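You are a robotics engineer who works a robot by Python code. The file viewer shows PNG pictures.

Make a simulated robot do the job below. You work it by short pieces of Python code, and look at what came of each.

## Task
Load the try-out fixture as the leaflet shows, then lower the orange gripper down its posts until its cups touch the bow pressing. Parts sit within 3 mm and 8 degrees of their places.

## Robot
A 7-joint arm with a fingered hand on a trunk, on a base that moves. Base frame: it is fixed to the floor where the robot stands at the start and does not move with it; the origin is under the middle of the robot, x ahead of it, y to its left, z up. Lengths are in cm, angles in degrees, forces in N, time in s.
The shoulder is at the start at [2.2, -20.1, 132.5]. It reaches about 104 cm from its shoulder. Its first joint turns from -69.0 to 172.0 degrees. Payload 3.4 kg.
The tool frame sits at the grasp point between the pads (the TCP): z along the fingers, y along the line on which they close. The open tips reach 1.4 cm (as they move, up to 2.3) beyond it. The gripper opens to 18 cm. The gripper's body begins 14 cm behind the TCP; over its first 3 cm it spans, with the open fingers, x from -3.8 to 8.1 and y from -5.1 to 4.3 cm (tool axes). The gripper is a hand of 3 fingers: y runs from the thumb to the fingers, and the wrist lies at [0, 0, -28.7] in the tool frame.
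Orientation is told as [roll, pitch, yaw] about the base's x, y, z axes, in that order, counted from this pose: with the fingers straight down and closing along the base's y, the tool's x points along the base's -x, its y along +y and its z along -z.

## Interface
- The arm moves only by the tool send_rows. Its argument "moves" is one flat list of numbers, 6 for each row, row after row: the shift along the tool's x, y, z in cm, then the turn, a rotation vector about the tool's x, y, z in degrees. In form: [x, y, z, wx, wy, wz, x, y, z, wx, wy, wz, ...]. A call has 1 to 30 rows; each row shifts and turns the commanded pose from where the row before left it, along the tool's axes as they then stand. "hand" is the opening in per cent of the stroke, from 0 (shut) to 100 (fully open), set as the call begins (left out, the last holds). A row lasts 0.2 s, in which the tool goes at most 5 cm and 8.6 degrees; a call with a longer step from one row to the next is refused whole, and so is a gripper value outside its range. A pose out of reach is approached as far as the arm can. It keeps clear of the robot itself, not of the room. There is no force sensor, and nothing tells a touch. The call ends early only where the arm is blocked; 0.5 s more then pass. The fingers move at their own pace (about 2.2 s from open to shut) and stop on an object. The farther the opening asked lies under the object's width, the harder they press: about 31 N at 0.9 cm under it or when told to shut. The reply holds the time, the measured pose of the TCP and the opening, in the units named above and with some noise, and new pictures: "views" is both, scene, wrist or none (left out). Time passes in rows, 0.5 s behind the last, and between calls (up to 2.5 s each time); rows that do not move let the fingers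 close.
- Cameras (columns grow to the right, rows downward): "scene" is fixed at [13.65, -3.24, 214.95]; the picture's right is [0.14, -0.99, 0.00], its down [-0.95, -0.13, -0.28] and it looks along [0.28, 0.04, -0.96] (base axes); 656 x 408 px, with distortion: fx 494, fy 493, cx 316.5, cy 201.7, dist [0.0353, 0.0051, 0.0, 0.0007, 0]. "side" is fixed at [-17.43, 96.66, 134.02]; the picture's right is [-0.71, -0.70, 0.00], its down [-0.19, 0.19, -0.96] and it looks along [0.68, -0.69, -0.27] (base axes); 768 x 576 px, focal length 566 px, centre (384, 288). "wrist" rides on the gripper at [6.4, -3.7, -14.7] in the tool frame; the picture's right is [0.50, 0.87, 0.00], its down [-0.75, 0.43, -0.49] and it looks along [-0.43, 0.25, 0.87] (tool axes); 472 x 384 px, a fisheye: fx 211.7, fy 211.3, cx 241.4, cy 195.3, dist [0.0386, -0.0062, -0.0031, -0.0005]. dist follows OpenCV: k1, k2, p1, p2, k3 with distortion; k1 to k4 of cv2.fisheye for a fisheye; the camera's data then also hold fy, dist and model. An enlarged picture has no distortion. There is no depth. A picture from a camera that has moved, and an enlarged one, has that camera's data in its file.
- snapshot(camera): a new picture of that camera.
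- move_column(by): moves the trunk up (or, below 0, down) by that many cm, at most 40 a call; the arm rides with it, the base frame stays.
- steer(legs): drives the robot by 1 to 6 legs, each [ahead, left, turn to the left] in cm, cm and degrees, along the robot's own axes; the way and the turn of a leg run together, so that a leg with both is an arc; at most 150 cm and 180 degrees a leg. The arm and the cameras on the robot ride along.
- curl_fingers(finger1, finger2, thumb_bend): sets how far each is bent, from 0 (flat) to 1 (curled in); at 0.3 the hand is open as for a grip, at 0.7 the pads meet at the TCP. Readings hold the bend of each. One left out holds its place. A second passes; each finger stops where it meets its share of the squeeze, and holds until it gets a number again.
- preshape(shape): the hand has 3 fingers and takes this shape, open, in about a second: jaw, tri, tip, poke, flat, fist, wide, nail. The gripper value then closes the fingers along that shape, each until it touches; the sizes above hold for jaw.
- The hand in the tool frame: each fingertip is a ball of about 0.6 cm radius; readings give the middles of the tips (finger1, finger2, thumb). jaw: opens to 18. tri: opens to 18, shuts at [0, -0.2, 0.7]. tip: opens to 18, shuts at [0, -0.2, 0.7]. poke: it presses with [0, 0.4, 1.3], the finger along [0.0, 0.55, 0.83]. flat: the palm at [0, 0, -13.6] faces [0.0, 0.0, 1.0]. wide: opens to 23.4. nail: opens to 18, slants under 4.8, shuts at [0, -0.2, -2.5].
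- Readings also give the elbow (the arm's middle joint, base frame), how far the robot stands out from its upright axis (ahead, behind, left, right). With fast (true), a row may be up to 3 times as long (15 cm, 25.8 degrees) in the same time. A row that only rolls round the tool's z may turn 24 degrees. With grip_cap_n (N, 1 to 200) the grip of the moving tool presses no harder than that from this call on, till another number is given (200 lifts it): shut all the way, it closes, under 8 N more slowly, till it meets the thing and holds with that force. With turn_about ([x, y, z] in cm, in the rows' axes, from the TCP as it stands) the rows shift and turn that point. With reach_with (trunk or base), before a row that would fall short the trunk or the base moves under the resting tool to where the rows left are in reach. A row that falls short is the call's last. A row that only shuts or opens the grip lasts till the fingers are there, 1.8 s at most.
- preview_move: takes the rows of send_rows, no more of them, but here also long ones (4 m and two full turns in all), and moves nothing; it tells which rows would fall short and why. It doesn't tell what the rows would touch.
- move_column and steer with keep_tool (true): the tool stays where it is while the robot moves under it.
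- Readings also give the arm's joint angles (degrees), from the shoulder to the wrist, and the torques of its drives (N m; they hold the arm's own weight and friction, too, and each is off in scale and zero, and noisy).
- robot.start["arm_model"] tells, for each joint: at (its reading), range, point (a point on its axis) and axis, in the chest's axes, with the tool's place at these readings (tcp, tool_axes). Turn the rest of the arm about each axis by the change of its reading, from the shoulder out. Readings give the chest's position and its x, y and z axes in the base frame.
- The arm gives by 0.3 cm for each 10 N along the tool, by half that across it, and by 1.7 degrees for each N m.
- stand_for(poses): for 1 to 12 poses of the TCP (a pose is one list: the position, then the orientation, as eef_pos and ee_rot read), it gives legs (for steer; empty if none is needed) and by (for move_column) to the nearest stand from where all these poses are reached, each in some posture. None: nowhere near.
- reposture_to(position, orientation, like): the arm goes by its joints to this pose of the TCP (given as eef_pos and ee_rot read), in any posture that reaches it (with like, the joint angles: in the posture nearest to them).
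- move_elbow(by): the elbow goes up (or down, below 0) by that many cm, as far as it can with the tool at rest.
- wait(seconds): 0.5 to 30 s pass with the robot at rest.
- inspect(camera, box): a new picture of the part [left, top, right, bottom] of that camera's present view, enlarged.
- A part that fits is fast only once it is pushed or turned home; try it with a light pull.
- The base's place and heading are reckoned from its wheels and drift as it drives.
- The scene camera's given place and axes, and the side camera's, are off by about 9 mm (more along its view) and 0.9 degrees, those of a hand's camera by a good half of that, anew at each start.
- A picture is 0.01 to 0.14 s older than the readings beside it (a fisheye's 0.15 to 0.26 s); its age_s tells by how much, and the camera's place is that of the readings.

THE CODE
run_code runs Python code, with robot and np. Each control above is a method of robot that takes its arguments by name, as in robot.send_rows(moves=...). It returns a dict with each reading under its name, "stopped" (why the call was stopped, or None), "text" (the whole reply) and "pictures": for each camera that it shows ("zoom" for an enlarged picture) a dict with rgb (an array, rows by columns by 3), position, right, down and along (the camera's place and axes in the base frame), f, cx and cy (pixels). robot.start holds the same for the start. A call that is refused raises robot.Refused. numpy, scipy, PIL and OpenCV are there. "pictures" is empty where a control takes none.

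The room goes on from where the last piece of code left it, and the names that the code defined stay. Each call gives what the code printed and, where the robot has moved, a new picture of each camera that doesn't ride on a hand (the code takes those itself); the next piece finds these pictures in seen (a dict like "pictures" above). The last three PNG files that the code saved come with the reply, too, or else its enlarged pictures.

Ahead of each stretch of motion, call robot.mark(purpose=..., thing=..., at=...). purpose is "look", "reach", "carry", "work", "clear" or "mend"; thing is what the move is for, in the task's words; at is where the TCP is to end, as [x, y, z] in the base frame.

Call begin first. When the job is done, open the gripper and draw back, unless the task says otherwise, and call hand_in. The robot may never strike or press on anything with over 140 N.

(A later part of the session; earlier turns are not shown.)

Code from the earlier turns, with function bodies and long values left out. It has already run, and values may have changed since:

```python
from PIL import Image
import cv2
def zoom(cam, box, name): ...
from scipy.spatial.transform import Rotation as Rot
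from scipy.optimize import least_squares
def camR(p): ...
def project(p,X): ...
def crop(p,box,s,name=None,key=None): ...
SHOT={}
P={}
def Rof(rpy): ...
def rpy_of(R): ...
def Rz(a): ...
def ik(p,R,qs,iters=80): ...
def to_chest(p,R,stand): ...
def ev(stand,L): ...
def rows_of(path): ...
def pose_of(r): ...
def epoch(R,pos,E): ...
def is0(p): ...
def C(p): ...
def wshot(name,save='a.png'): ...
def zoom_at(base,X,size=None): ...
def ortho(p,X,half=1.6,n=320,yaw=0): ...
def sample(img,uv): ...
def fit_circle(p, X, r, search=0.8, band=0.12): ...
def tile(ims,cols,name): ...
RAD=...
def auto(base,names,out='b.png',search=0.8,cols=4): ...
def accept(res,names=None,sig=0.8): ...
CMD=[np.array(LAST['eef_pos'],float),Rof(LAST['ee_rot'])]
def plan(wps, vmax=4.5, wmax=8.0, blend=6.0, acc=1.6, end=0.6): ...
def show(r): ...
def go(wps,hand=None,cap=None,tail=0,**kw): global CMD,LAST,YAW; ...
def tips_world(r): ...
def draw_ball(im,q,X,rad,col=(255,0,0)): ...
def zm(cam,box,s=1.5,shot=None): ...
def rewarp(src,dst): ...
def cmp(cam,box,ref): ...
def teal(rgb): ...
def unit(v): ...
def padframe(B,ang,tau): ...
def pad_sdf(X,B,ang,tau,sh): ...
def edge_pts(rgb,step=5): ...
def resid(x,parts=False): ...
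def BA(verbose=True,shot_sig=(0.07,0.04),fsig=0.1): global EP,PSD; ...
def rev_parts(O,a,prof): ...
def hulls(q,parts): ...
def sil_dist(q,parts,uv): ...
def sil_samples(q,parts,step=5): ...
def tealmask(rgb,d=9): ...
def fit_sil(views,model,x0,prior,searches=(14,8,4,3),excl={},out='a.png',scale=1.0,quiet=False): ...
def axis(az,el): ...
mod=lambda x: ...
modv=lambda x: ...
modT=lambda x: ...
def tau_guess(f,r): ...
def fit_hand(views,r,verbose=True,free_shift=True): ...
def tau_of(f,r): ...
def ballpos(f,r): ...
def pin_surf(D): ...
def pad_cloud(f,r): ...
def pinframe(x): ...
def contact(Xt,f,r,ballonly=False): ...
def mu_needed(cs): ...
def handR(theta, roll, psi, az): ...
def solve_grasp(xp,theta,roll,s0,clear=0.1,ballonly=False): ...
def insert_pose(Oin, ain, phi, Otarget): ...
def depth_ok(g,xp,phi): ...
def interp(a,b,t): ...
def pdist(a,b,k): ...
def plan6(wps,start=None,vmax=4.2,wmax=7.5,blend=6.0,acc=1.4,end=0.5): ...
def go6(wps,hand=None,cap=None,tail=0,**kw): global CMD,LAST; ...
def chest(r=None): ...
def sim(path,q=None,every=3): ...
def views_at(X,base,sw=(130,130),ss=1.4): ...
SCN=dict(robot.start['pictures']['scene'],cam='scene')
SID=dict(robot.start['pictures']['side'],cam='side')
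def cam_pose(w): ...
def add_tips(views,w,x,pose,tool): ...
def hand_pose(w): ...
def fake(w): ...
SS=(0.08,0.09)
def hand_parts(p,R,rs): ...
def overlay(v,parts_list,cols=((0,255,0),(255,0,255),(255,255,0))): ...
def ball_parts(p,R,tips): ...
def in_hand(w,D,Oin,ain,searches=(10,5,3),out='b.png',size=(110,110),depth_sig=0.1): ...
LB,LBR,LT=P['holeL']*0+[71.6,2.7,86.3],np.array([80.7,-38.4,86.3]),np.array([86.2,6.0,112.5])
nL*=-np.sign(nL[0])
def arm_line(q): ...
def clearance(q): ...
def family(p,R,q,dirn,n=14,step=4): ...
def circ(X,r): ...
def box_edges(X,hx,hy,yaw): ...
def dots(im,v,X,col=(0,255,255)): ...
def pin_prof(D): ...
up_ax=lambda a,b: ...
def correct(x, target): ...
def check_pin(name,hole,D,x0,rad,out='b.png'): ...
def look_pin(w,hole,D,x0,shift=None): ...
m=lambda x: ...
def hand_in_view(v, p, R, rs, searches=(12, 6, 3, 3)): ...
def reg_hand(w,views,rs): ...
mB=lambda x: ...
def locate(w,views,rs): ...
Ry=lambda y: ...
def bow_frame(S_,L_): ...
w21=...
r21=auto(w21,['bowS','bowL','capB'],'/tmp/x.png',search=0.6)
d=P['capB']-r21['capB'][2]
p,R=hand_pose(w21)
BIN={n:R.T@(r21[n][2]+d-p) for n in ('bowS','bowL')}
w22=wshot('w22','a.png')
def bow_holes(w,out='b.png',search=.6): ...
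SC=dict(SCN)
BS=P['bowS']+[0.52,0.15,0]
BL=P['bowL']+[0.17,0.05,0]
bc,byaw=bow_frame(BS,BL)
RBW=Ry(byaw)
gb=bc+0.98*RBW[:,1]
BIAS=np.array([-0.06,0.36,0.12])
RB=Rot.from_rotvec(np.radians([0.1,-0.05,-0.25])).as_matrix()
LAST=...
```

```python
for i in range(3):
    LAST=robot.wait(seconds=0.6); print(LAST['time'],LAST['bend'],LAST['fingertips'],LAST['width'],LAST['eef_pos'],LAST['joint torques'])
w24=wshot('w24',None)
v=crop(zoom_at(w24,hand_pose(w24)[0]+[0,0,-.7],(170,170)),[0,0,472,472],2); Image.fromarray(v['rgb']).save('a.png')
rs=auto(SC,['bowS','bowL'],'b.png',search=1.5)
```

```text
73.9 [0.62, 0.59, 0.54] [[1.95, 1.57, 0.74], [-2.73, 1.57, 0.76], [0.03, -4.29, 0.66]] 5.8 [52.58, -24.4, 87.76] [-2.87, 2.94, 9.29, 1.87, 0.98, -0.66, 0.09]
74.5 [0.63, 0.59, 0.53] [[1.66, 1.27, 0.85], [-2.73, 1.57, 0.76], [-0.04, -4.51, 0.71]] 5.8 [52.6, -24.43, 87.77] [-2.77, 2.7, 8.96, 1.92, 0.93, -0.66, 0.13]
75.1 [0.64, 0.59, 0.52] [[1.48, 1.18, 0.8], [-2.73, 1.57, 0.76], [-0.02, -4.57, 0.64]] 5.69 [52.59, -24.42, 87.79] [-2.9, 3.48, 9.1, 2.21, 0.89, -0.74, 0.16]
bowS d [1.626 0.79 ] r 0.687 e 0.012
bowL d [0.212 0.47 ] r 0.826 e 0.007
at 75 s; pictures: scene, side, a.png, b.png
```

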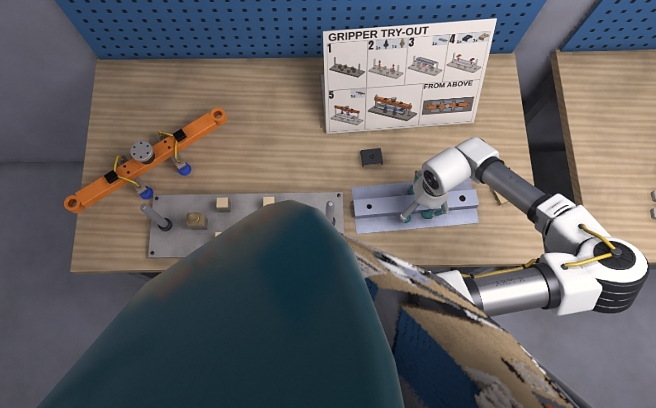

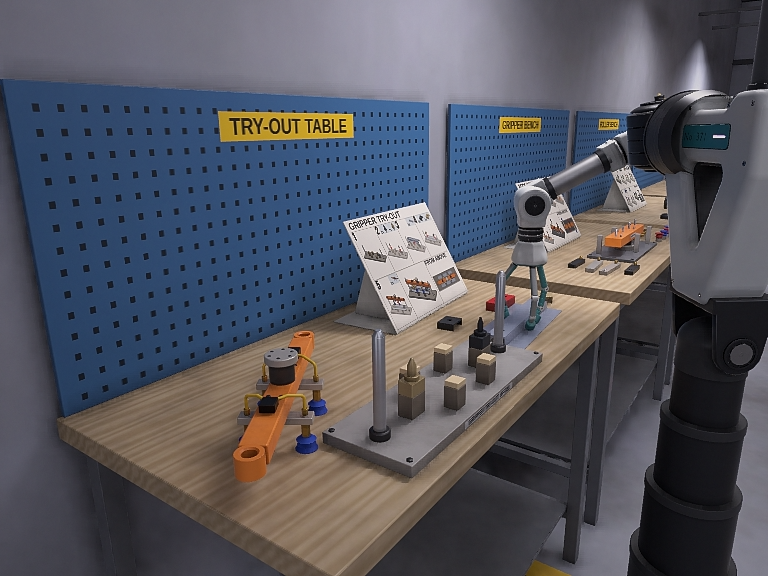

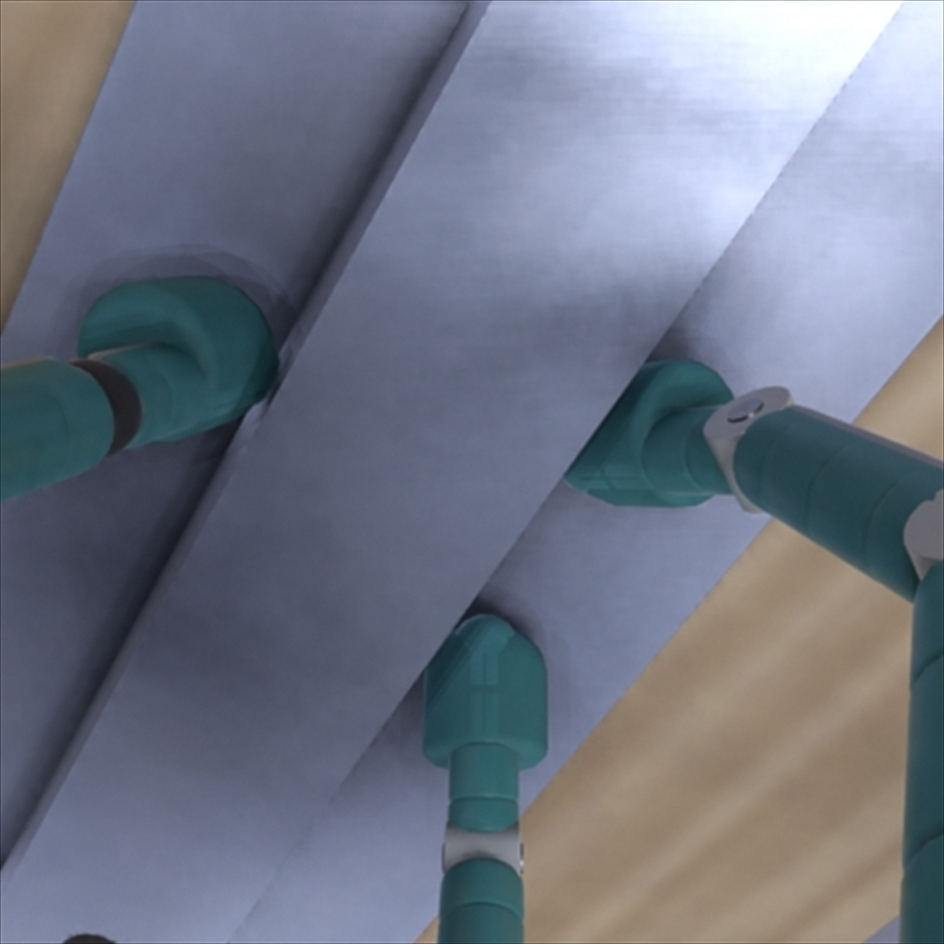

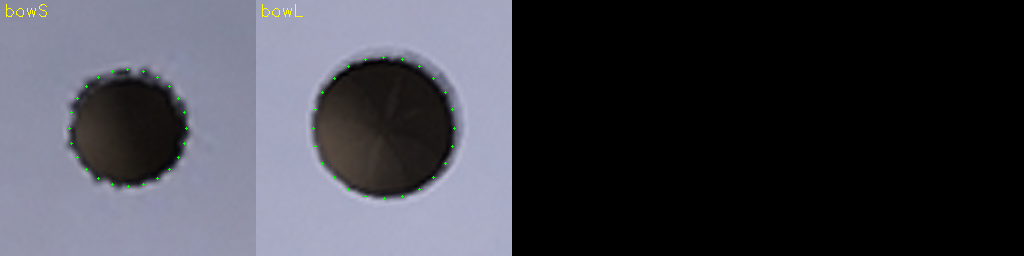

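```python
BS=rs['bowS'][2]+[0.02,0,0]; BL=rs['bowL'][2]+[0.03,-0.03,0]
LAST=robot.curl_fingers(finger1=0.57,finger2=0.57,thumb_bend=0.47); print(LAST['bend'],LAST['fingertips'],LAST['eef_pos'])
rs=auto(SC,['bowS','bowL'],'/tmp/x.png',search=1.8); BS=rs['bowS'][2]+[0.02,0,0]; BL=rs['bowL'][2]+[0.03,-0.03,0]
bc,byaw=bow_frame(BS,BL); RBW=Ry(byaw); print(bc,byaw)
gb=bc+1.45*RBW[:,1]; gb[2]=P['flNL'][2]+1.02+0.73
BIAS=np.array([-0.12,0.36,0.0]); RB=Rot.from_rotvec(np.radians([0.05,0.1,-0.2])).as_matrix()
r=go6([(gb-BIAS,RB.T@RBW)],vmax=.5,wmax=1.5,acc=.5,end=.3)
LAST=robot.curl_fingers(thumb_bend=0.7); print(LAST['time'],LAST['bend'],LAST['fingertips'],LAST['eef_pos'],LAST['joint torques'])
LAST=robot.wait(seconds=0.8); print(LAST['time'],LAST['bend'],LAST['fingertips'],LAST['eef_pos'],LAST['joint torques'])
w25=wshot('w25',None)
v=crop(zoom_at(w25,hand_pose(w25)[0]+[0,0,-.7],(170,170)),[0,0,472,472],2); Image.fromarray(v['rgb']).save('a.png')
rs=auto(SC,['bowS','bowL'],'b.png',search=1.8)
```

```text
[0.56, 0.56, 0.47] [[3.23, 1.95, 0.67], [-3.26, 1.81, 0.69], [-0.08, -5.73, 0.65]] [52.55, -24.32, 87.79]
bowS d [1.75 0.87] r 0.691 e 0.011
bowL d [0.221 0.524] r 0.829 e 0.012
[ 54.334 -23.607  88.523] 102.48932971163845
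rows 3 cmd [ 53.038 -24.281  88.109] err [-0.238  0.461  0.011] rot err [ 0.191 -0.073 -0.189]
{'stopped': None, 'time': 78.1, 'eef_pos': [52.8, -23.82, 88.12], 'ee_rot': [-0.2, -0.1, 102.5], 'width': 6.93, 'bend': [0.56, 0.56, 0.47], 'fingertips': [[3.23, 1.95, 0.67], [-3.26, 1.81, 0.69], [-0.08, -5.73, 0.65]], 'joint angles': [82.8, 122.3, -112.1, 117.2, -100.5, 62.5, 28.4], 'joint torques': [-3.89, 3.58, 8.46, 2.42, 0.83, -0.24, 0.18], 'elbow': [30.4, -46.48, 133.99], 'robot x, y, heading': [4.43, 3.59, 44.2], 'trunk travel left (down, up)': [-43.1, 11.1]}
79.5 [0.55, 0.55, 0.62] [[3.24, 2.17, 0.75], [-3.28, 2.07, 0.78], [-0.03, -3.29, 1.14]] [52.69, -23.86, 88.39] [-3.83, 3.06, 8.04, 1.72, 0.53, -0.55, 0.13]
80.3 [0.55, 0.55, 0.63] [[3.27, 2.17, 0.57], [-3.31, 2.24, 0.59], [0.08, -3.19, 1.13]] [52.73, -23.79, 88.23] [-4.19, 3.41, 7.76, 1.92, 0.6, -0.19, 0.22]
bowS d [0.73 0.66] r 0.695 e 0.012
bowL d [-0.751  0.328] r 0.829 e 0.011
at 80 s; pictures: scene, side, x.png, a.png, b.png
```

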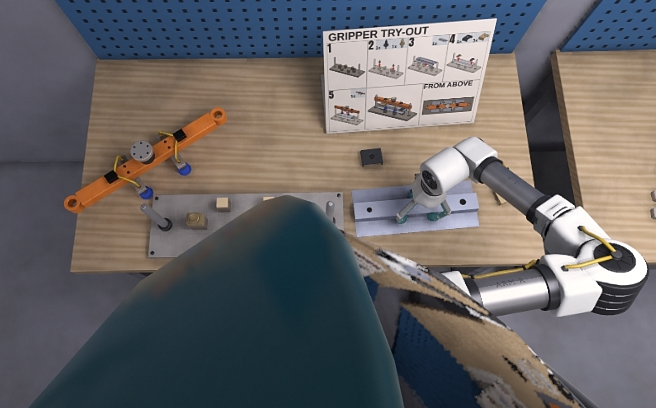

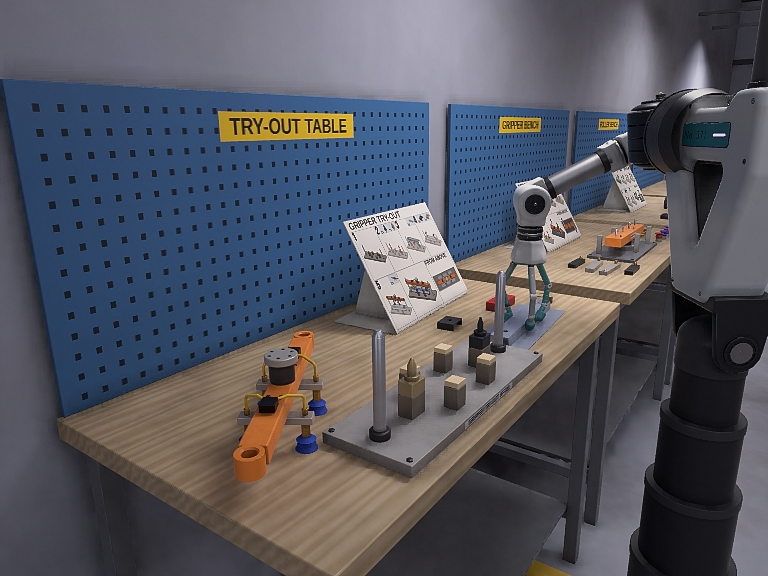

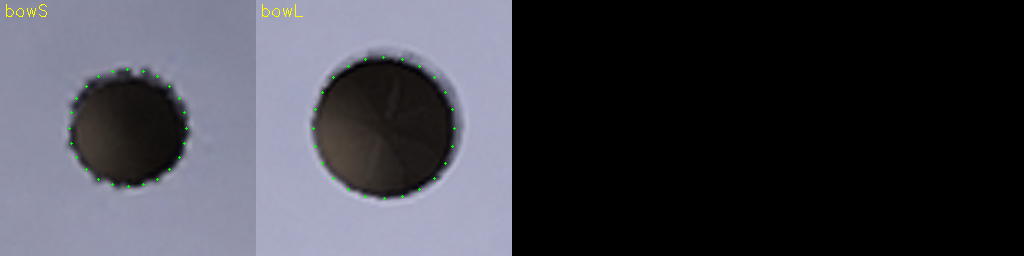

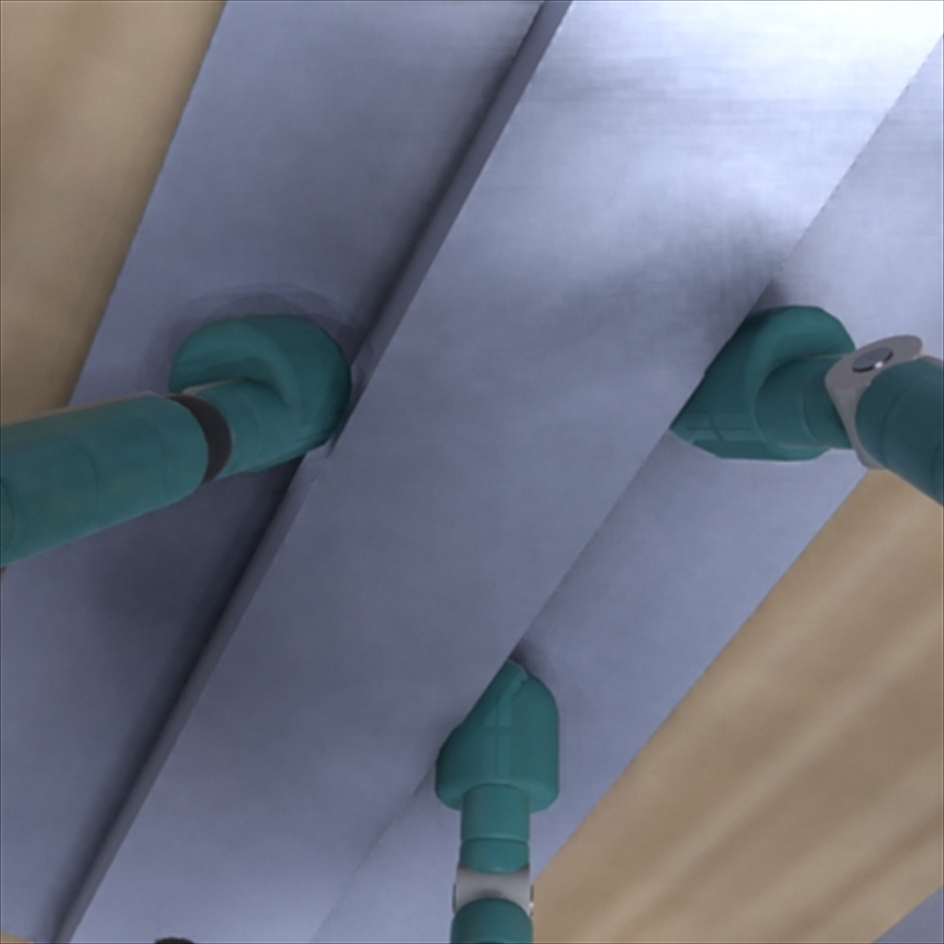

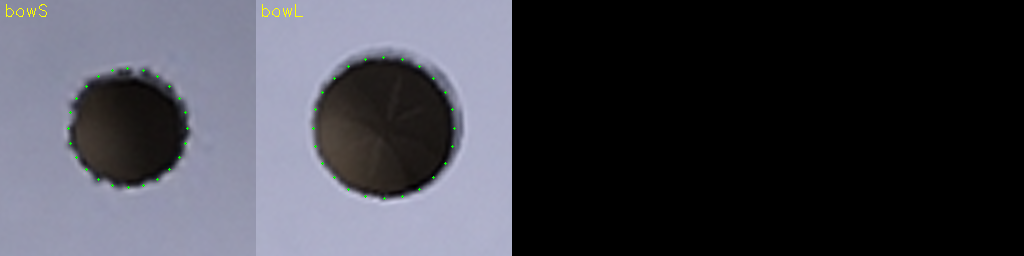

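```python
BS=rs['bowS'][2]+[0.02,0,0]; BL=rs['bowL'][2]+[0.03,-0.03,0]
def px_holes(w,guess):
    out={}
    for n in ('bowS','bowL'):
        z=zoom_at(w,guess[n]); c,rr,e=fit_circle(z,guess[n],RAD[n],0.7); p,R=hand_pose(w); out[n]=(c,R.T@(c-p),rr,e); print(n,'in hand',out[n][1],'r %.3f e %.3f'%(rr,e))
    return out
h25=px_holes(w25,dict(bowS=BS,bowL=BL))
robot.mark(purpose='carry',thing='bow pressing',at=[43.2,19.9,95.0])
r=go6([(CMD[0]+[0,0,1.6],CMD[1])],vmax=.45,acc=.25,end=.35)
w26=wshot('w26','a.png'); p,R=hand_pose(w26)
h26=px_holes(w26,{n:p+R@h25[n][1] for n in h25})
zz=zoom('side',[480,270,580,360],'c.png')
```

```text
bowS in hand [-12.401  -0.392  -0.268] r 0.690 e 0.007
bowL in hand [12.476 -0.439 -0.326] r 0.886 e 0.003
rows 5 cmd [ 53.038 -24.281  89.709] err [-0.278  0.231  0.021] rot err [ 0.235 -0.268 -0.089]
{'stopped': None, 'time': 81.8, 'eef_pos': [52.76, -24.05, 89.73], 'ee_rot': [-0.4, -0.1, 102.6], 'width': 4.83, 'bend': [0.56, 0.56, 0.62], 'fingertips': [[3.4, 1.77, 0.73], [-3.27, 1.84, 0.79], [-0.02, -3.63, 1.25]], 'joint angles': [82.0, 123.5, -109.2, 118.2, -99.2, 64.5, 27.6], 'joint torques': [-3.58, 3.51, 10.06, 2.38, 1.2, -0.11, 0.15], 'elbow': [29.75, -46.47, 134.4], 'robot x, y, heading': [4.43, 3.59, 44.2], 'trunk travel left (down, up)': [-43.1, 11.1]}
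bowS in hand [-11.932  -0.926  -0.267] r 0.677 e 0.010
bowL in hand [12.432 -1.07  -0.322] r 0.879 e 0.003
c.png (576, 768, 3) {'position': array([-17.43,  96.66, 134.02]), 'right': array([-0.711, -0.703,  0.   ]), 'down': array([-0.187,  0.189, -0.964]), 'along': array([ 0.678, -0.685, -0.265]), 'f': 3625.3, 'cx': -550.4, 'cy': 115.2, 'age_s': 0.063}
at 82 s; pictures: scene, side, a.png, c.png
```

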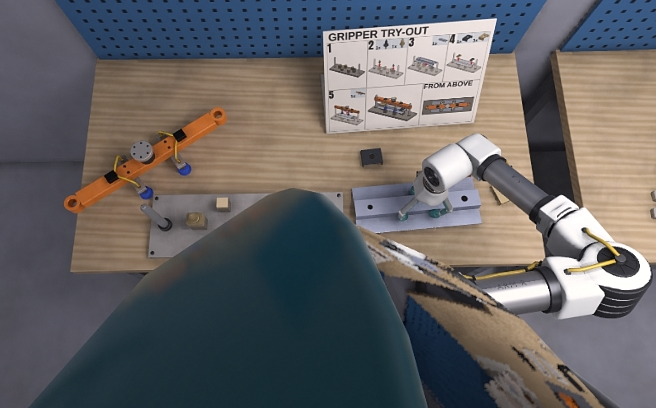

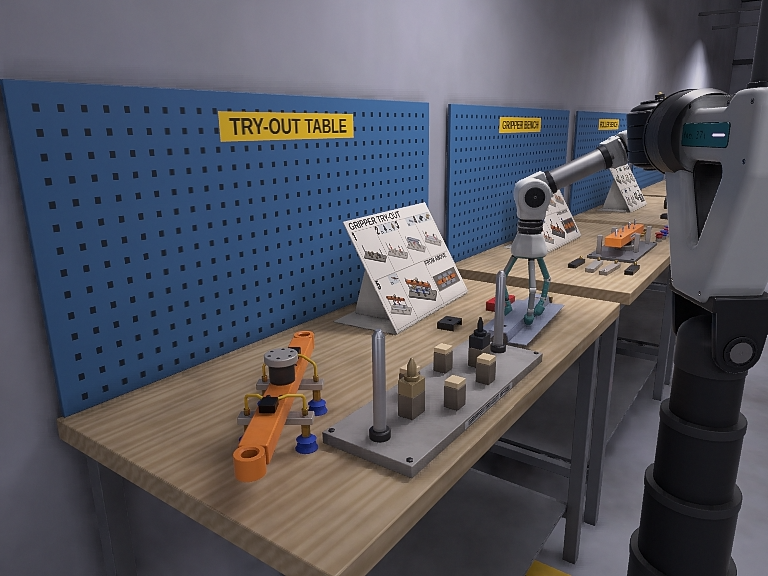

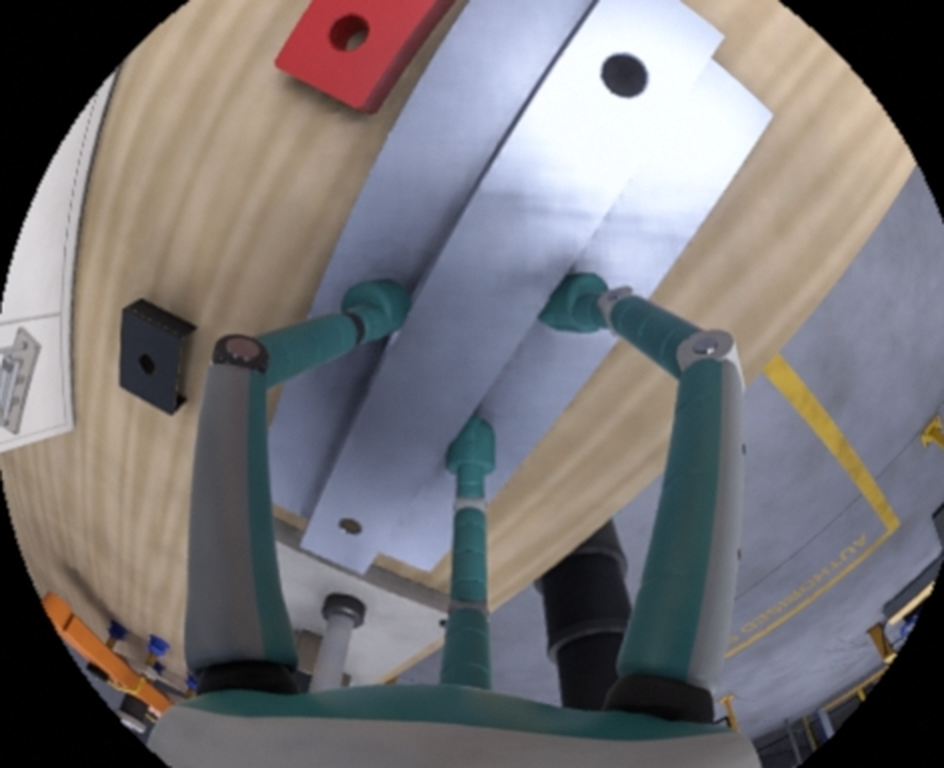

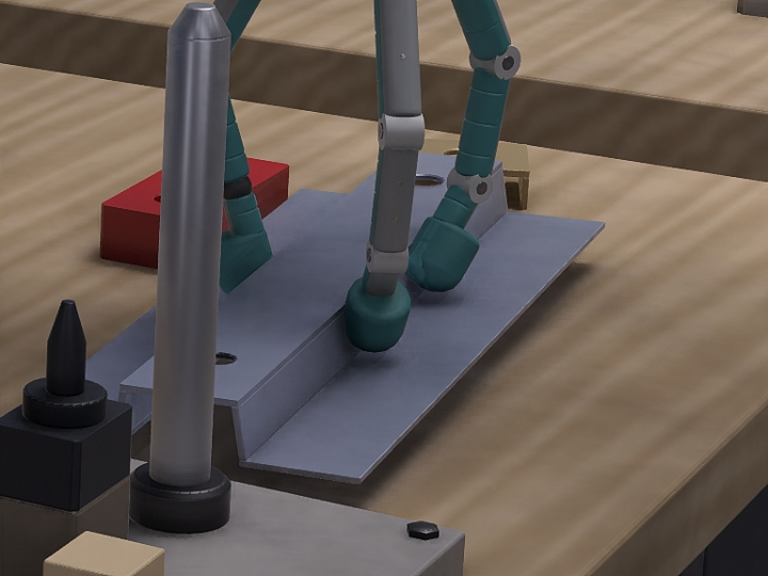

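```python
def seg(a,b,st=0.35):
    a,b=np.array(a,float),np.array(b,float); n=max(3,int(np.linalg.norm(b-a)/st)); t=(np.arange(n)+.5)/n
    return np.c_[a+(b-a)*t[:,None],np.tile(unit(b-a),(n,1))]
def ring(c,r,n=36):
    t=np.linspace(0,2*np.pi,n,endpoint=False); return np.c_[np.array(c)+r*np.c_[np.cos(t),np.sin(t),0*t],-np.sin(t),np.cos(t),0*t]
HLn=16.45
BOW=np.vstack([seg([-HLn,s*2.18,0],[HLn,s*2.18,0]) for s in(1,-1)]+[seg([-HLn,s*6.56,-2.2],[HLn,s*6.56,-2.2]) for s in(1,-1)]+
  [seg([e*HLn,-2.1,0],[e*HLn,2.1,0],.15) for e in(1,-1)]+[seg([e*HLn,s*3.2,-2.2],[e*HLn,s*6.5,-2.2],.2) for e in(1,-1) for s in(1,-1)]+[ring([12.49,0,0],.69),ring([-12.49,0,0],.885)])
def pose6(x): return x[:3],Rz(x[5])@Rot.from_rotvec(np.radians([x[3],x[4],0])).as_matrix()
def fit_edges(views,M,x0,prior,searches=(12,6,3,2),out=None,gmin=0.6,cols=3,size=620,excl=None):
    x=np.array(x0,float); x00=x.copy(); Q=[C(v) for v in views]
    A=[cv2.GaussianBlur(v['rgb'].astype(np.float32),(0,0),1.0) for v in views]; T=[tealmask(v['rgb'],11) for v in views]
    def pr(q,x,idx,off=0):
        p,R=pose6(x); return project(q,p+(M[idx,:3]+off*M[idx,3:])@R.T)
    for sr in searches:
        E=[]
        for q,a,t in zip(Q,A,T):
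            idx=np.arange(len(M)); p,R=pose6(x); dep=(p+M[:,:3]@R.T-q['position'])@camR(q)[2]; u=pr(q,x,idx); h,w=t.shape
            k=(dep>1)&(u[:,0]>8)&(u[:,1]>8)&(u[:,0]<w-8)&(u[:,1]<h-8); idx,u=idx[k],u[k]
            k=t[u[:,1].astype(int),u[:,0].astype(int)]==0; idx,u=idx[k],u[k]
            if len(idx)<3: E.append(None); continue
            tn=pr(q,x,idx,0.02)-u; tn/=np.linalg.norm(tn,axis=1)[:,None]; n=np.c_[tn[:,1],-tn[:,0]]
            s=np.arange(-sr,sr+.01,.25); I=sum(sample(a,u[:,None]+n[:,None]*s[None,:,None]+tn[:,None]*o) for o in(-2,0,2))/3
            g=cv2.GaussianBlur(np.linalg.norm(np.gradient(I,axis=1),axis=2),(9,1),2); j=g.argmax(1); k=(g.max(1)>gmin)&(j>0)&(j<len(s)-1)
            E.append((idx[k],(u+n*s[j][:,None])[k],n[k]) if k.sum()>2 else None)
        f=lambda x:np.r_[np.concatenate([np.sum((pr(q,x,e[0])-e[1])*e[2],1) for q,e in zip(Q,E) if e]),(x-x00)/prior]
        sol=least_squares(f,x,loss='cauchy',f_scale=max(.8,sr/4),jac='3-point'); x=sol.x
    print([(v['cam'],len(e[0]),round(float(np.median(np.abs(np.sum((pr(q,x,e[0])-e[1])*e[2],1)))),2)) for v,q,e in zip(views,Q,E) if e])
    if out:
        p,R=pose6(x); ims=[]
        for v in views:
            im=v['rgb'].copy()
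            for pp in project(C(v),p+M[:,:3]@R.T):
                if abs(pp).max()<3000: cv2.circle(im,(int(pp[0]),int(pp[1])),1,(255,0,0),-1)
            s=size/im.shape[1]; ims.append(cv2.resize(im,None,fx=s,fy=s,interpolation=cv2.INTER_AREA))
        tile(ims,cols,out)
    return x
def bow_views(w,x,fixed=True):
    p,R=pose6(x); vs=[zoom_at(w,p+R@[-12,0,-1],(150,150)),zoom_at(w,p+R@[12,0,-1],(120,120)),zoom_at(w,p+R@[-2,0,-1],(190,190))]
    if fixed: vs+=[zoom_at(SID,p+R@[0,0,-1],(128,96))]
    return vs
def rel(w,x):
    p,R=hand_pose(w); b,B=pose6(x); return R.T@(b-p),R.T@B
def unrel(w,rl):
    p,R=hand_pose(w) if isinstance(w,dict) else w; b=p+R@rl[0]; B=R@rl[1]; yaw=np.degrees(np.arctan2(B[1,0],B[0,0])); rv=np.degrees(Rot.from_matrix(Rz(yaw).T@B).as_rotvec()); return np.r_[b,rv[:2],yaw+rv[2]]
p,R=hand_pose(w26); x0=np.r_[p+R@[0,-.85,0.0],0,0,102.4]
vs=bow_views(w26,x0,False); xb=fit_edges(vs,BOW,x0,np.r_[1,1,1,5,5,5.],out='a.png'); print(xb); RL=rel(w26,xb); print(RL[0])
r=go6([(CMD[0]+[0,0,3.5],CMD[1])],vmax=1.0,acc=.4,end=.5)
w27=wshot('w27',None); x0=unrel(w27,RL); vs=bow_views(w27,x0,False); xb=fit_edges(vs,BOW,x0,np.r_[1,1,1,5,5,5.],out='b.png'); print(xb); RL=rel(w27,xb); print(RL[0])
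```

```text
[('wrist', 146, 0.21), ('wrist', 159, 0.28), ('wrist', 155, 0.25)]
[ 53.786 -23.905  89.792   2.041   0.499 102.911]
[ 0.048 -0.961  0.009]
rows 6 cmd [ 53.038 -24.281  93.209] err [-0.168  0.261 -0.049] rot err [ 0.235 -0.268 -0.089]
{'stopped': None, 'time': 83.4, 'eef_pos': [52.87, -24.02, 93.16], 'ee_rot': [-0.4, -0.1, 102.6], 'width': 4.83, 'bend': [0.56, 0.56, 0.62], 'fingertips': [[3.4, 1.77, 0.73], [-3.27, 1.84, 0.79], [-0.02, -3.63, 1.25]], 'joint angles': [81.2, 125.9, -102.9, 120.2, -96.2, 69.3, 26.5], 'joint torques': [-3.99, 4.27, 10.31, 2.13, 1.2, -0.12, 0.15], 'elbow': [28.56, -46.88, 135.09], 'robot x, y, heading': [4.43, 3.59, 44.2], 'trunk travel left (down, up)': [-43.1, 11.1]}
[('wrist', 171, 0.33), ('wrist', 165, 0.48), ('wrist', 166, 0.26)]
[ 53.984 -23.824  93.23    1.999   0.537 102.904]
[ 0.029 -0.962  0.013]
at 83 s; pictures: scene, side, a.png, b.png
```

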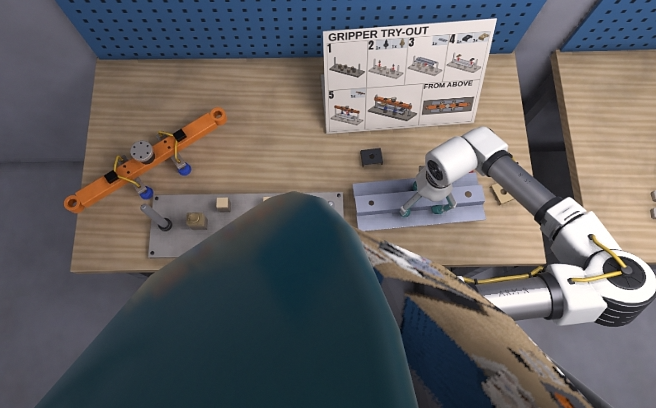

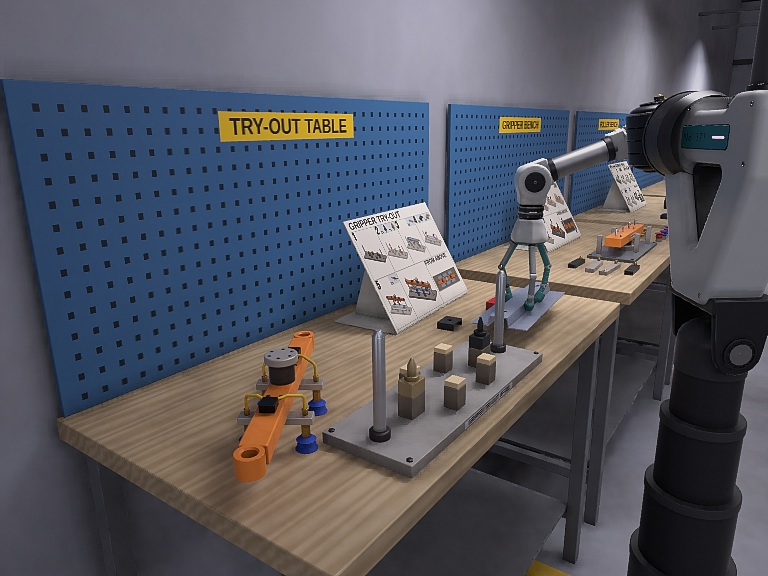

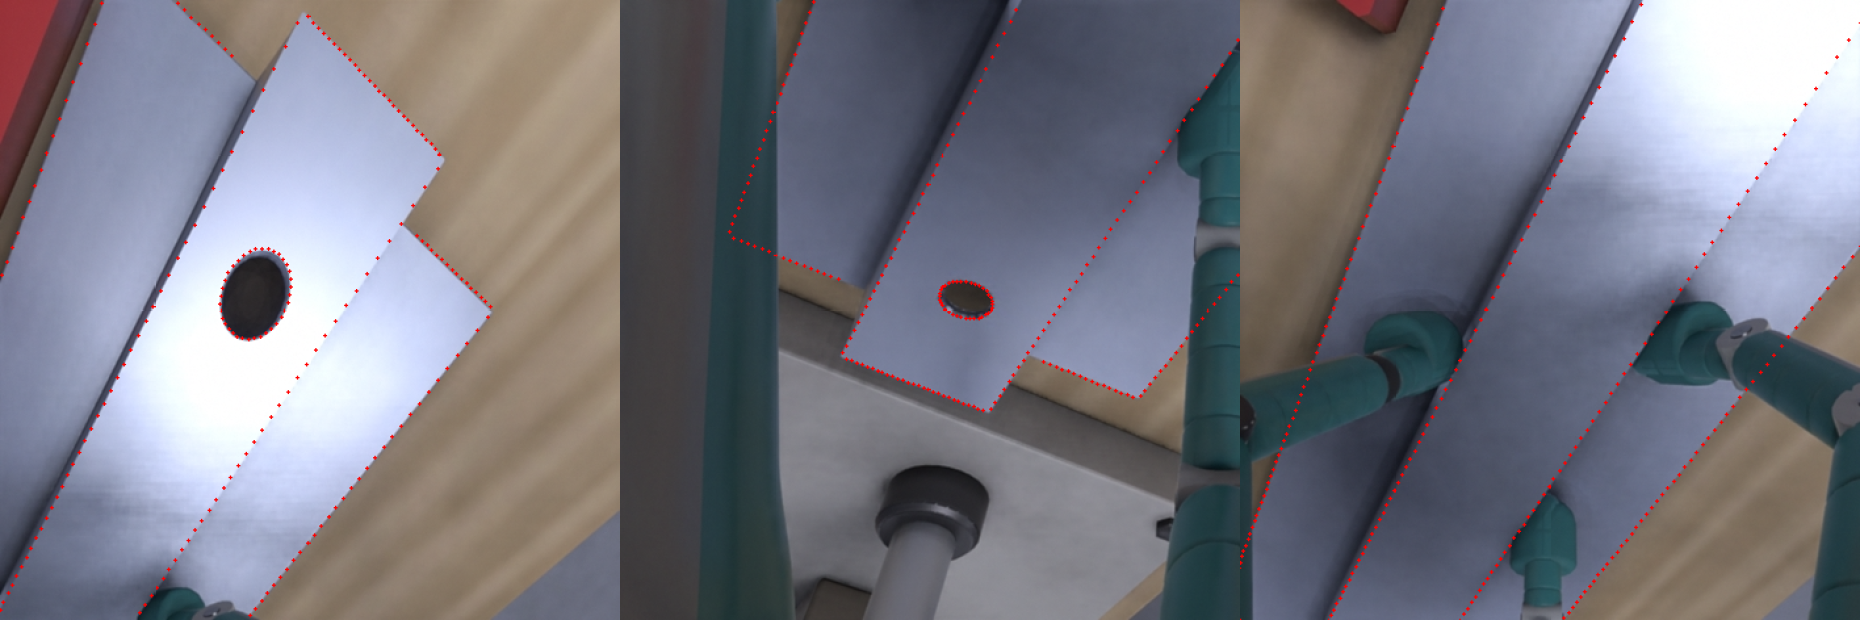

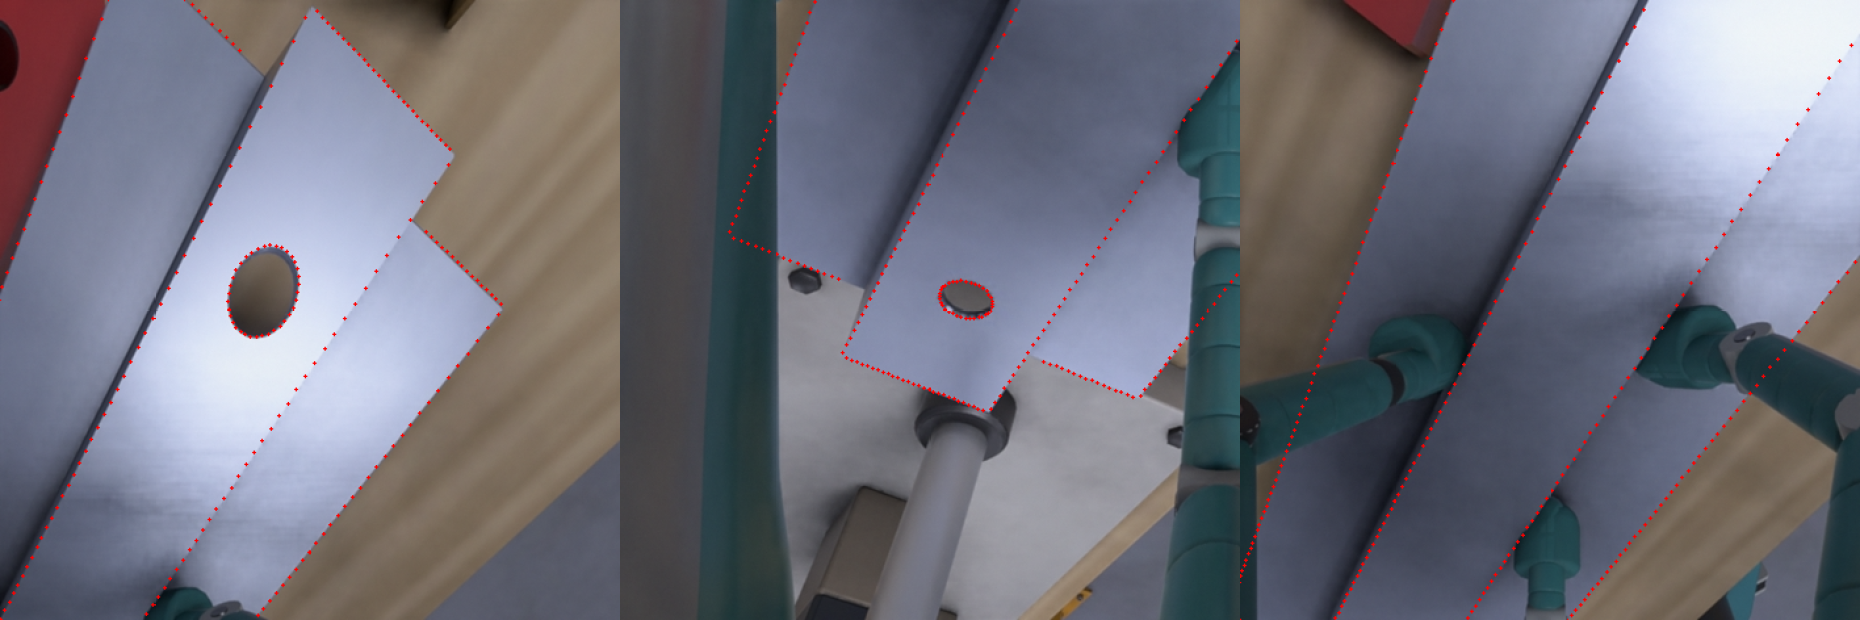

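```python
fc=(P['holeL']+P['holeR'])/2; fyaw=np.degrees(np.arctan2(*(P['holeR']-P['holeL'])[[1,0]]))%360; print(fc,fyaw,P['padFL'][2],P['padNR'][2])
def hand_for(x,rl):
    b,B=pose6(x); R=B@rl[1].T; return b-R@rl[0],R
BIAS=np.array([-0.08,0.33,0.05]); RB=Rot.from_rotvec(np.radians([0.2,0.1,-0.2])).as_matrix()
def cmd_for(x,rl): p,R=hand_for(np.array(x,float),rl); return p-BIAS,RB.T@R
wps=[cmd_for([54,-24,101,1,0,112],RL)+(5,),cmd_for([54,-21,112.5,0,0,160],RL)+(8,),cmd_for([50,0,114,0,0,225],RL)+(10,),cmd_for([fc[0],fc[1],113,0,0,fyaw],RL)+(3.5,),cmd_for([fc[0],fc[1],103,0,0,fyaw],RL)]
KW=dict(vmax=3.4,wmax=6.5,acc=0.8,end=0.4)
path=plan6(wps,**KW); print(len(path))
cloud=np.array([[x,y,z] for x in np.linspace(-16.5,16.5,34) for y,z in [(-6.6,-2.4),(-4,-2.4),(0,0),(4,-2.4),(6.6,-2.4)]])
for i,(p,R) in enumerate(path):
    b,B=pose6(unrel((p+BIAS,RB@R),RL)); X=b+cloud@B.T
    dpost=[min(np.linalg.norm(X-np.c_[np.tile(P[k][:2],(len(X),1)),np.minimum(X[:,2],105.6)],axis=1))-1 for k in('postR','postL')]
    if i%2==0: print(i,b.round(0),round(rpy_of(R)[2]),'posts',np.round(dpost,1),'leaflet %.0f'%((X-LB)@nL).min(),'trunk axis %.0f'%np.linalg.norm(X[:,:2]-[4.5,3.3],axis=1).min(),'shoulder %.0f'%np.linalg.norm(X-[20,-9.3,132],axis=1).min())
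print(robot.preview_move(moves=rows_of(path[::2]+[path[-1],(path[-1][0]-[0,0,8],path[-1][1])]))['text'])
```

```text
[42.672 19.846 94.47 ] 278.43774119511625 93.02086124351938 93.02365067138794
36
0 [ 54. -24.  93.] 103 posts [ 6.2 48.9] leaflet 16 trunk axis 41 shoulder 47
2 [ 54. -24.  95.] 105 posts [ 6.5 49. ] leaflet 17 trunk axis 41 shoulder 46
4 [ 54. -24. 100.] 112 posts [ 6.4 48.3] leaflet 17 trunk axis 40 shoulder 41
6 [ 54. -23. 104.] 125 posts [ 5.1 47.1] leaflet 17 trunk axis 38 shoulder 36
8 [ 54. -22. 107.] 138 posts [ 4.  46.9] leaflet 16 trunk axis 38 shoulder 33
10 [ 54. -21. 110.] 151 posts [ 6.2 47.8] leaflet 16 trunk axis 39 shoulder 30
12 [ 54. -19. 112.] 164 posts [ 8.2 48.5] leaflet 16 trunk axis 37 shoulder 27
14 [ 53. -15. 113.] 177 posts [ 7.6 48.3] leaflet 16 trunk axis 34 shoulder 26
16 [ 52. -11. 113.] -171 posts [ 5.7 46.4] leaflet 17 trunk axis 32 shoulder 25
18 [ 51.  -7. 113.] -158 posts [ 4.5 41.8] leaflet 16 trunk axis 31 shoulder 25
20 [ 50.  -3. 114.] -145 posts [ 4.7 34.9] leaflet 16 trunk axis 31 shoulder 25
22 [ 49.   2. 114.] -132 posts [ 5.7 27.2] leaflet 17 trunk axis 30 shoulder 25
24 [ 48.   6. 114.] -119 posts [ 5.  19.8] leaflet 18 trunk axis 31 shoulder 25
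26 [ 46.  11. 113.] -106 posts [ 4.5 13.2] leaflet 21 trunk axis 31 shoulder 27
28 [ 44.  16. 113.] -93 posts [4.4 9. ] leaflet 24 trunk axis 32 shoulder 28
30 [ 43.  20. 111.] -82 posts [5.8 5.9] leaflet 25 trunk axis 34 shoulder 32
32 [ 43.  20. 106.] -82 posts [4. 4.] leaflet 23 trunk axis 34 shoulder 36
34 [ 43.  20. 103.] -82 posts [4. 4.] leaflet 22 trunk axis 34 shoulder 38
every row is in reach
fingertips at the last pose, as now bent (base frame): [[45.0, 23.6, 94.2], [45.9, 17.0, 94.2], [40.1, 19.5, 94.0]]
at 83 s; pictures: scene, side
```

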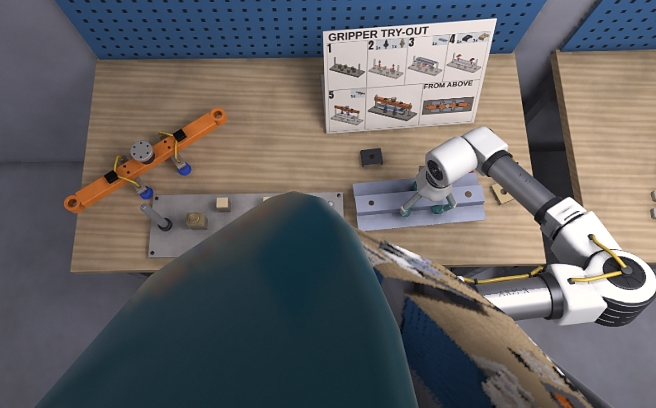

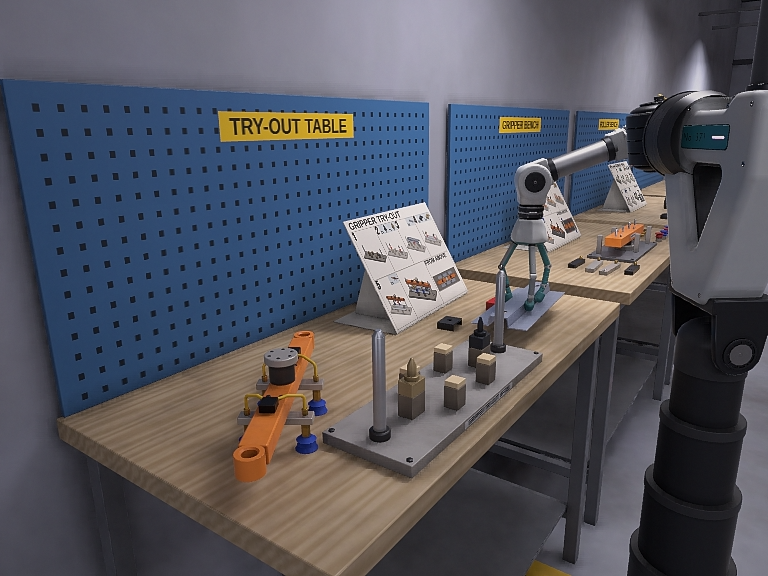

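```python
wps=[cmd_for([55,-25,102,1,0,112],RL)+(5,),cmd_for([55,-22,114.5,0,0,158],RL)+(8,),cmd_for([50,0,116,0,0,225],RL)+(10,),cmd_for([fc[0],fc[1],115,0,0,fyaw],RL)+(3.5,),cmd_for([fc[0],fc[1],110.5,0,0,fyaw],RL)]
KW=dict(vmax=3.8,wmax=7.4,acc=0.9,end=0.8); print(len(plan6(wps,**KW))-1)
r=go6(wps,**KW)
if not r['stopped'] and LAST['bend'][2]<0.66:
    r=go6([cmd_for([fc[0],fc[1],101.8,0,0,fyaw],RL)],vmax=2.2,acc=.8,end=.4)
w28=wshot('w28','a.png')
```

```text
30
rows 30 cmd [ 43.709  19.621 110.424] err [-0.029  0.589  0.136] rot err [ 0.159 -0.15  -0.12 ]
{'stopped': None, 'time': 89.9, 'eef_pos': [43.68, 20.21, 110.56], 'ee_rot': [-2.1, -0.8, -81.9], 'width': 4.79, 'bend': [0.56, 0.56, 0.62], 'fingertips': [[3.44, 1.77, 0.75], [-3.27, 1.84, 0.79], [-0.02, -3.63, 1.25]], 'joint angles': [89.5, 51.6, -78.5, 115.7, -83.8, 100.4, -79.0], 'joint torques': [17.68, 1.11, 10.76, 0.26, 1.24, -0.27, 0.11], 'elbow': [58.25, -11.39, 132.68], 'robot x, y, heading': [4.44, 3.59, 44.2], 'trunk travel left (down, up)': [-43.1, 11.1]}
rows 7 cmd [ 43.709  19.621 101.724] err [-0.019  0.309  0.236] rot err [ 0.159 -0.15  -0.12 ]
{'stopped': None, 'time': 92.5, 'eef_pos': [43.69, 19.93, 101.96], 'ee_rot': [-2.1, -0.8, -81.9], 'width': 4.79, 'bend': [0.56, 0.56, 0.62], 'fingertips': [[3.44, 1.77, 0.75], [-3.27, 1.84, 0.79], [-0.02, -3.63, 1.25]], 'joint angles': [81.3, 52.5, -82.2, 116.7, -92.8, 93.4, -80.1], 'joint torques': [18.35, 2.25, 11.12, 2.06, 1.43, -0.14, 0.16], 'elbow': [58.04, -12.17, 129.0], 'robot x, y, heading': [4.43, 3.59, 44.2], 'trunk travel left (down, up)': [-43.1, 11.1]}
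at 93 s; pictures: scene, side, a.png
```

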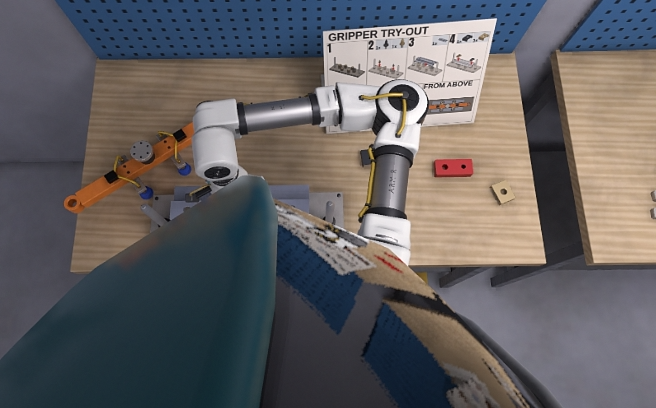

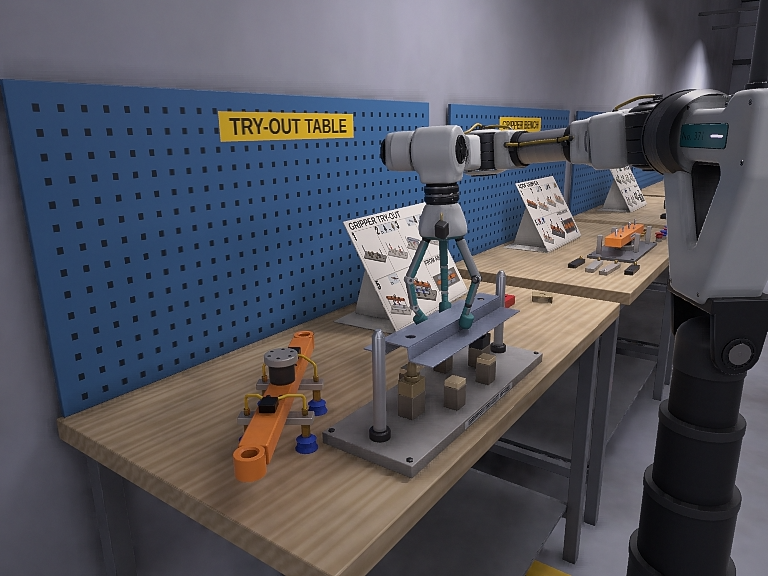

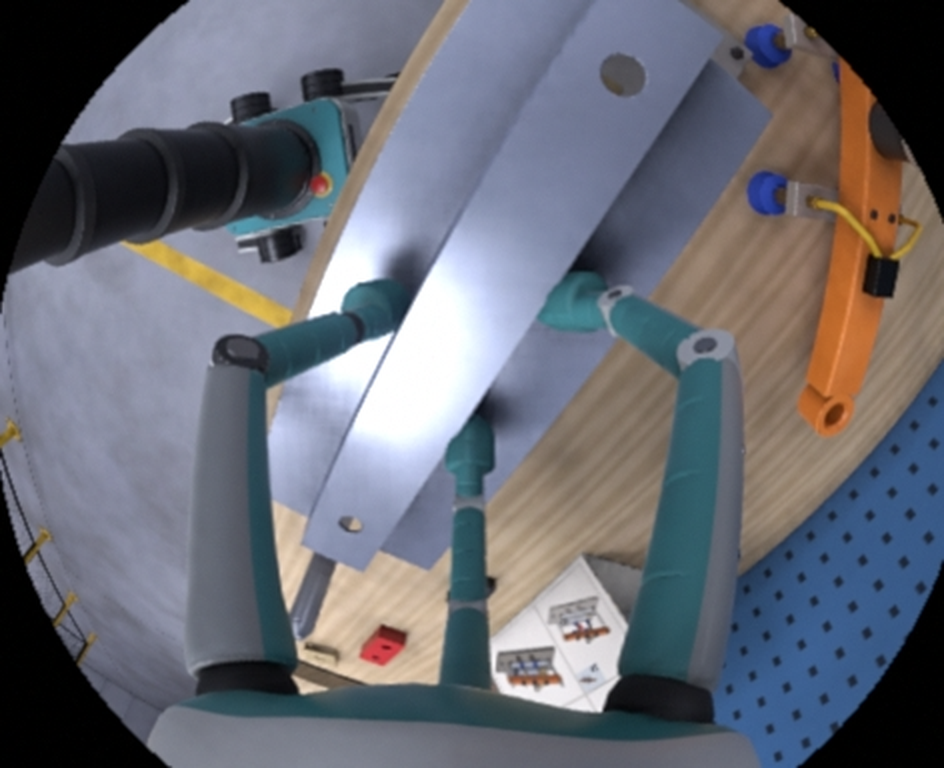

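```python
r28=auto(w28,['boltFL','ringB','postR'],'c.png',search=0.5,cols=3)
p,R=hand_pose(w28)
vh=crop(zoom_at(SID,p-[0,0,1],(96,72)),[0,0,768,576],1.2)
accept(r28,['boltFL'],1.5); accept(r28,['ringB'],1.5)
x0=unrel(w28,RL); vw_=bow_views(w28,x0,False); xb=fit_edges(vw_,BOW,x0,np.r_[1,1,1,5,5,5.]); RL2=rel(w28,xb); print('in hand',RL2[0],'was',RL[0],np.degrees(Rot.from_matrix(RL2[1]@RL[1].T).as_rotvec()))
BA(['holeL','holeR'],shot_sig=SS)
xw=unrel(w28,RL2); print('by wrist',xw)
b,B=pose6(xw)
vf=[zoom_at(SID,b+B@[-11,0,-1],(100,75)),zoom_at(SID,b+B@[9,0,-1],(100,75)),zoom_at(SCN,b+B@[-13,2,-1],(80,50))]
xf=fit_edges(vf,BOW,xw,np.r_[1,1,1,5,5,5.],searches=(8,4,3,2),out='a.png',gmin=.8); print('by fixed',xf)
for x in (xw,xf):
    b,B=pose6(x); print('L',b+B@[-12.49,0,0]-P['holeL'],'S',b+B@[12.49,0,0]-P['holeR'])
```

```text
boltFL d [-0.142  0.002] r 0.549 e 0.016
ringB d [0.06  0.034] r 1.322 e 0.006
postR d [0.144 0.05 ] r 0.415 e 0.017
[('wrist', 165, 0.25), ('wrist', 161, 0.49), ('wrist', 161, 0.49)]
in hand [ 0.031 -0.97   0.096] was [ 0.029 -0.962  0.013] [-0.14   0.107  0.059]
chi2 78.3 dof 272 EP [ 0.078 -0.101 -0.235]
scene [-0.103  0.133  0.04  -0.51  -0.051  0.026 -0.005] +- [0.084 0.082 0.104 0.212 0.213 0.197]
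side [ 0.322 -0.004 -0.778 -0.319 -0.384  0.614  0.016] +- [0.043 0.106 0.067 0.271 0.103 0.271]
wrist [-0.034 -0.16   0.255  0.422  0.344 -0.885 -0.041] +- [0.06  0.067 0.071 0.025 0.023 0.042]
w0 [ 0.033  0.007 -0.021 -0.009 -0.022  0.011]
w1 [-0.012 -0.003  0.005 -0.017 -0.026  0.066]
w13 [ 0.006 -0.009  0.02   0.002 -0.002 -0.016]
w16 [ 0.006  0.029 -0.033 -0.066 -0.01  -0.017]
w17 [ 0.034 -0.005 -0.008  0.101 -0.056  0.008]
w2 [-0.029  0.007 -0.022 -0.037  0.033  0.094]
w20 [ 0.01   0.003  0.011 -0.069  0.037 -0.075]
w28 [ 0.01   0.003  0.006  0.03  -0.01  -0.035]
w4 [ 0.001  0.005 -0.001  0.051  0.039 -0.047]
holeL [40.817 32.215 94.469] [0.077 0.076 0.052]
holeR [44.49   7.498 94.478] [0.053 0.051 0.051]
by wrist [ 42.726  19.857 101.838   0.49    0.163 -81.674]
[('side', 217, 0.34), ('side', 242, 0.27), ('scene', 60, 0.25)]
by fixed [ 42.786  19.858 101.845   0.58   -0.08  -81.737]
L [ 0.099 -0.     7.404] S [0.044 0.001 7.324]
L [0.174 0.004 7.358] S [0.091 0.    7.384]
at 93 s; pictures: c.png, a.png
```

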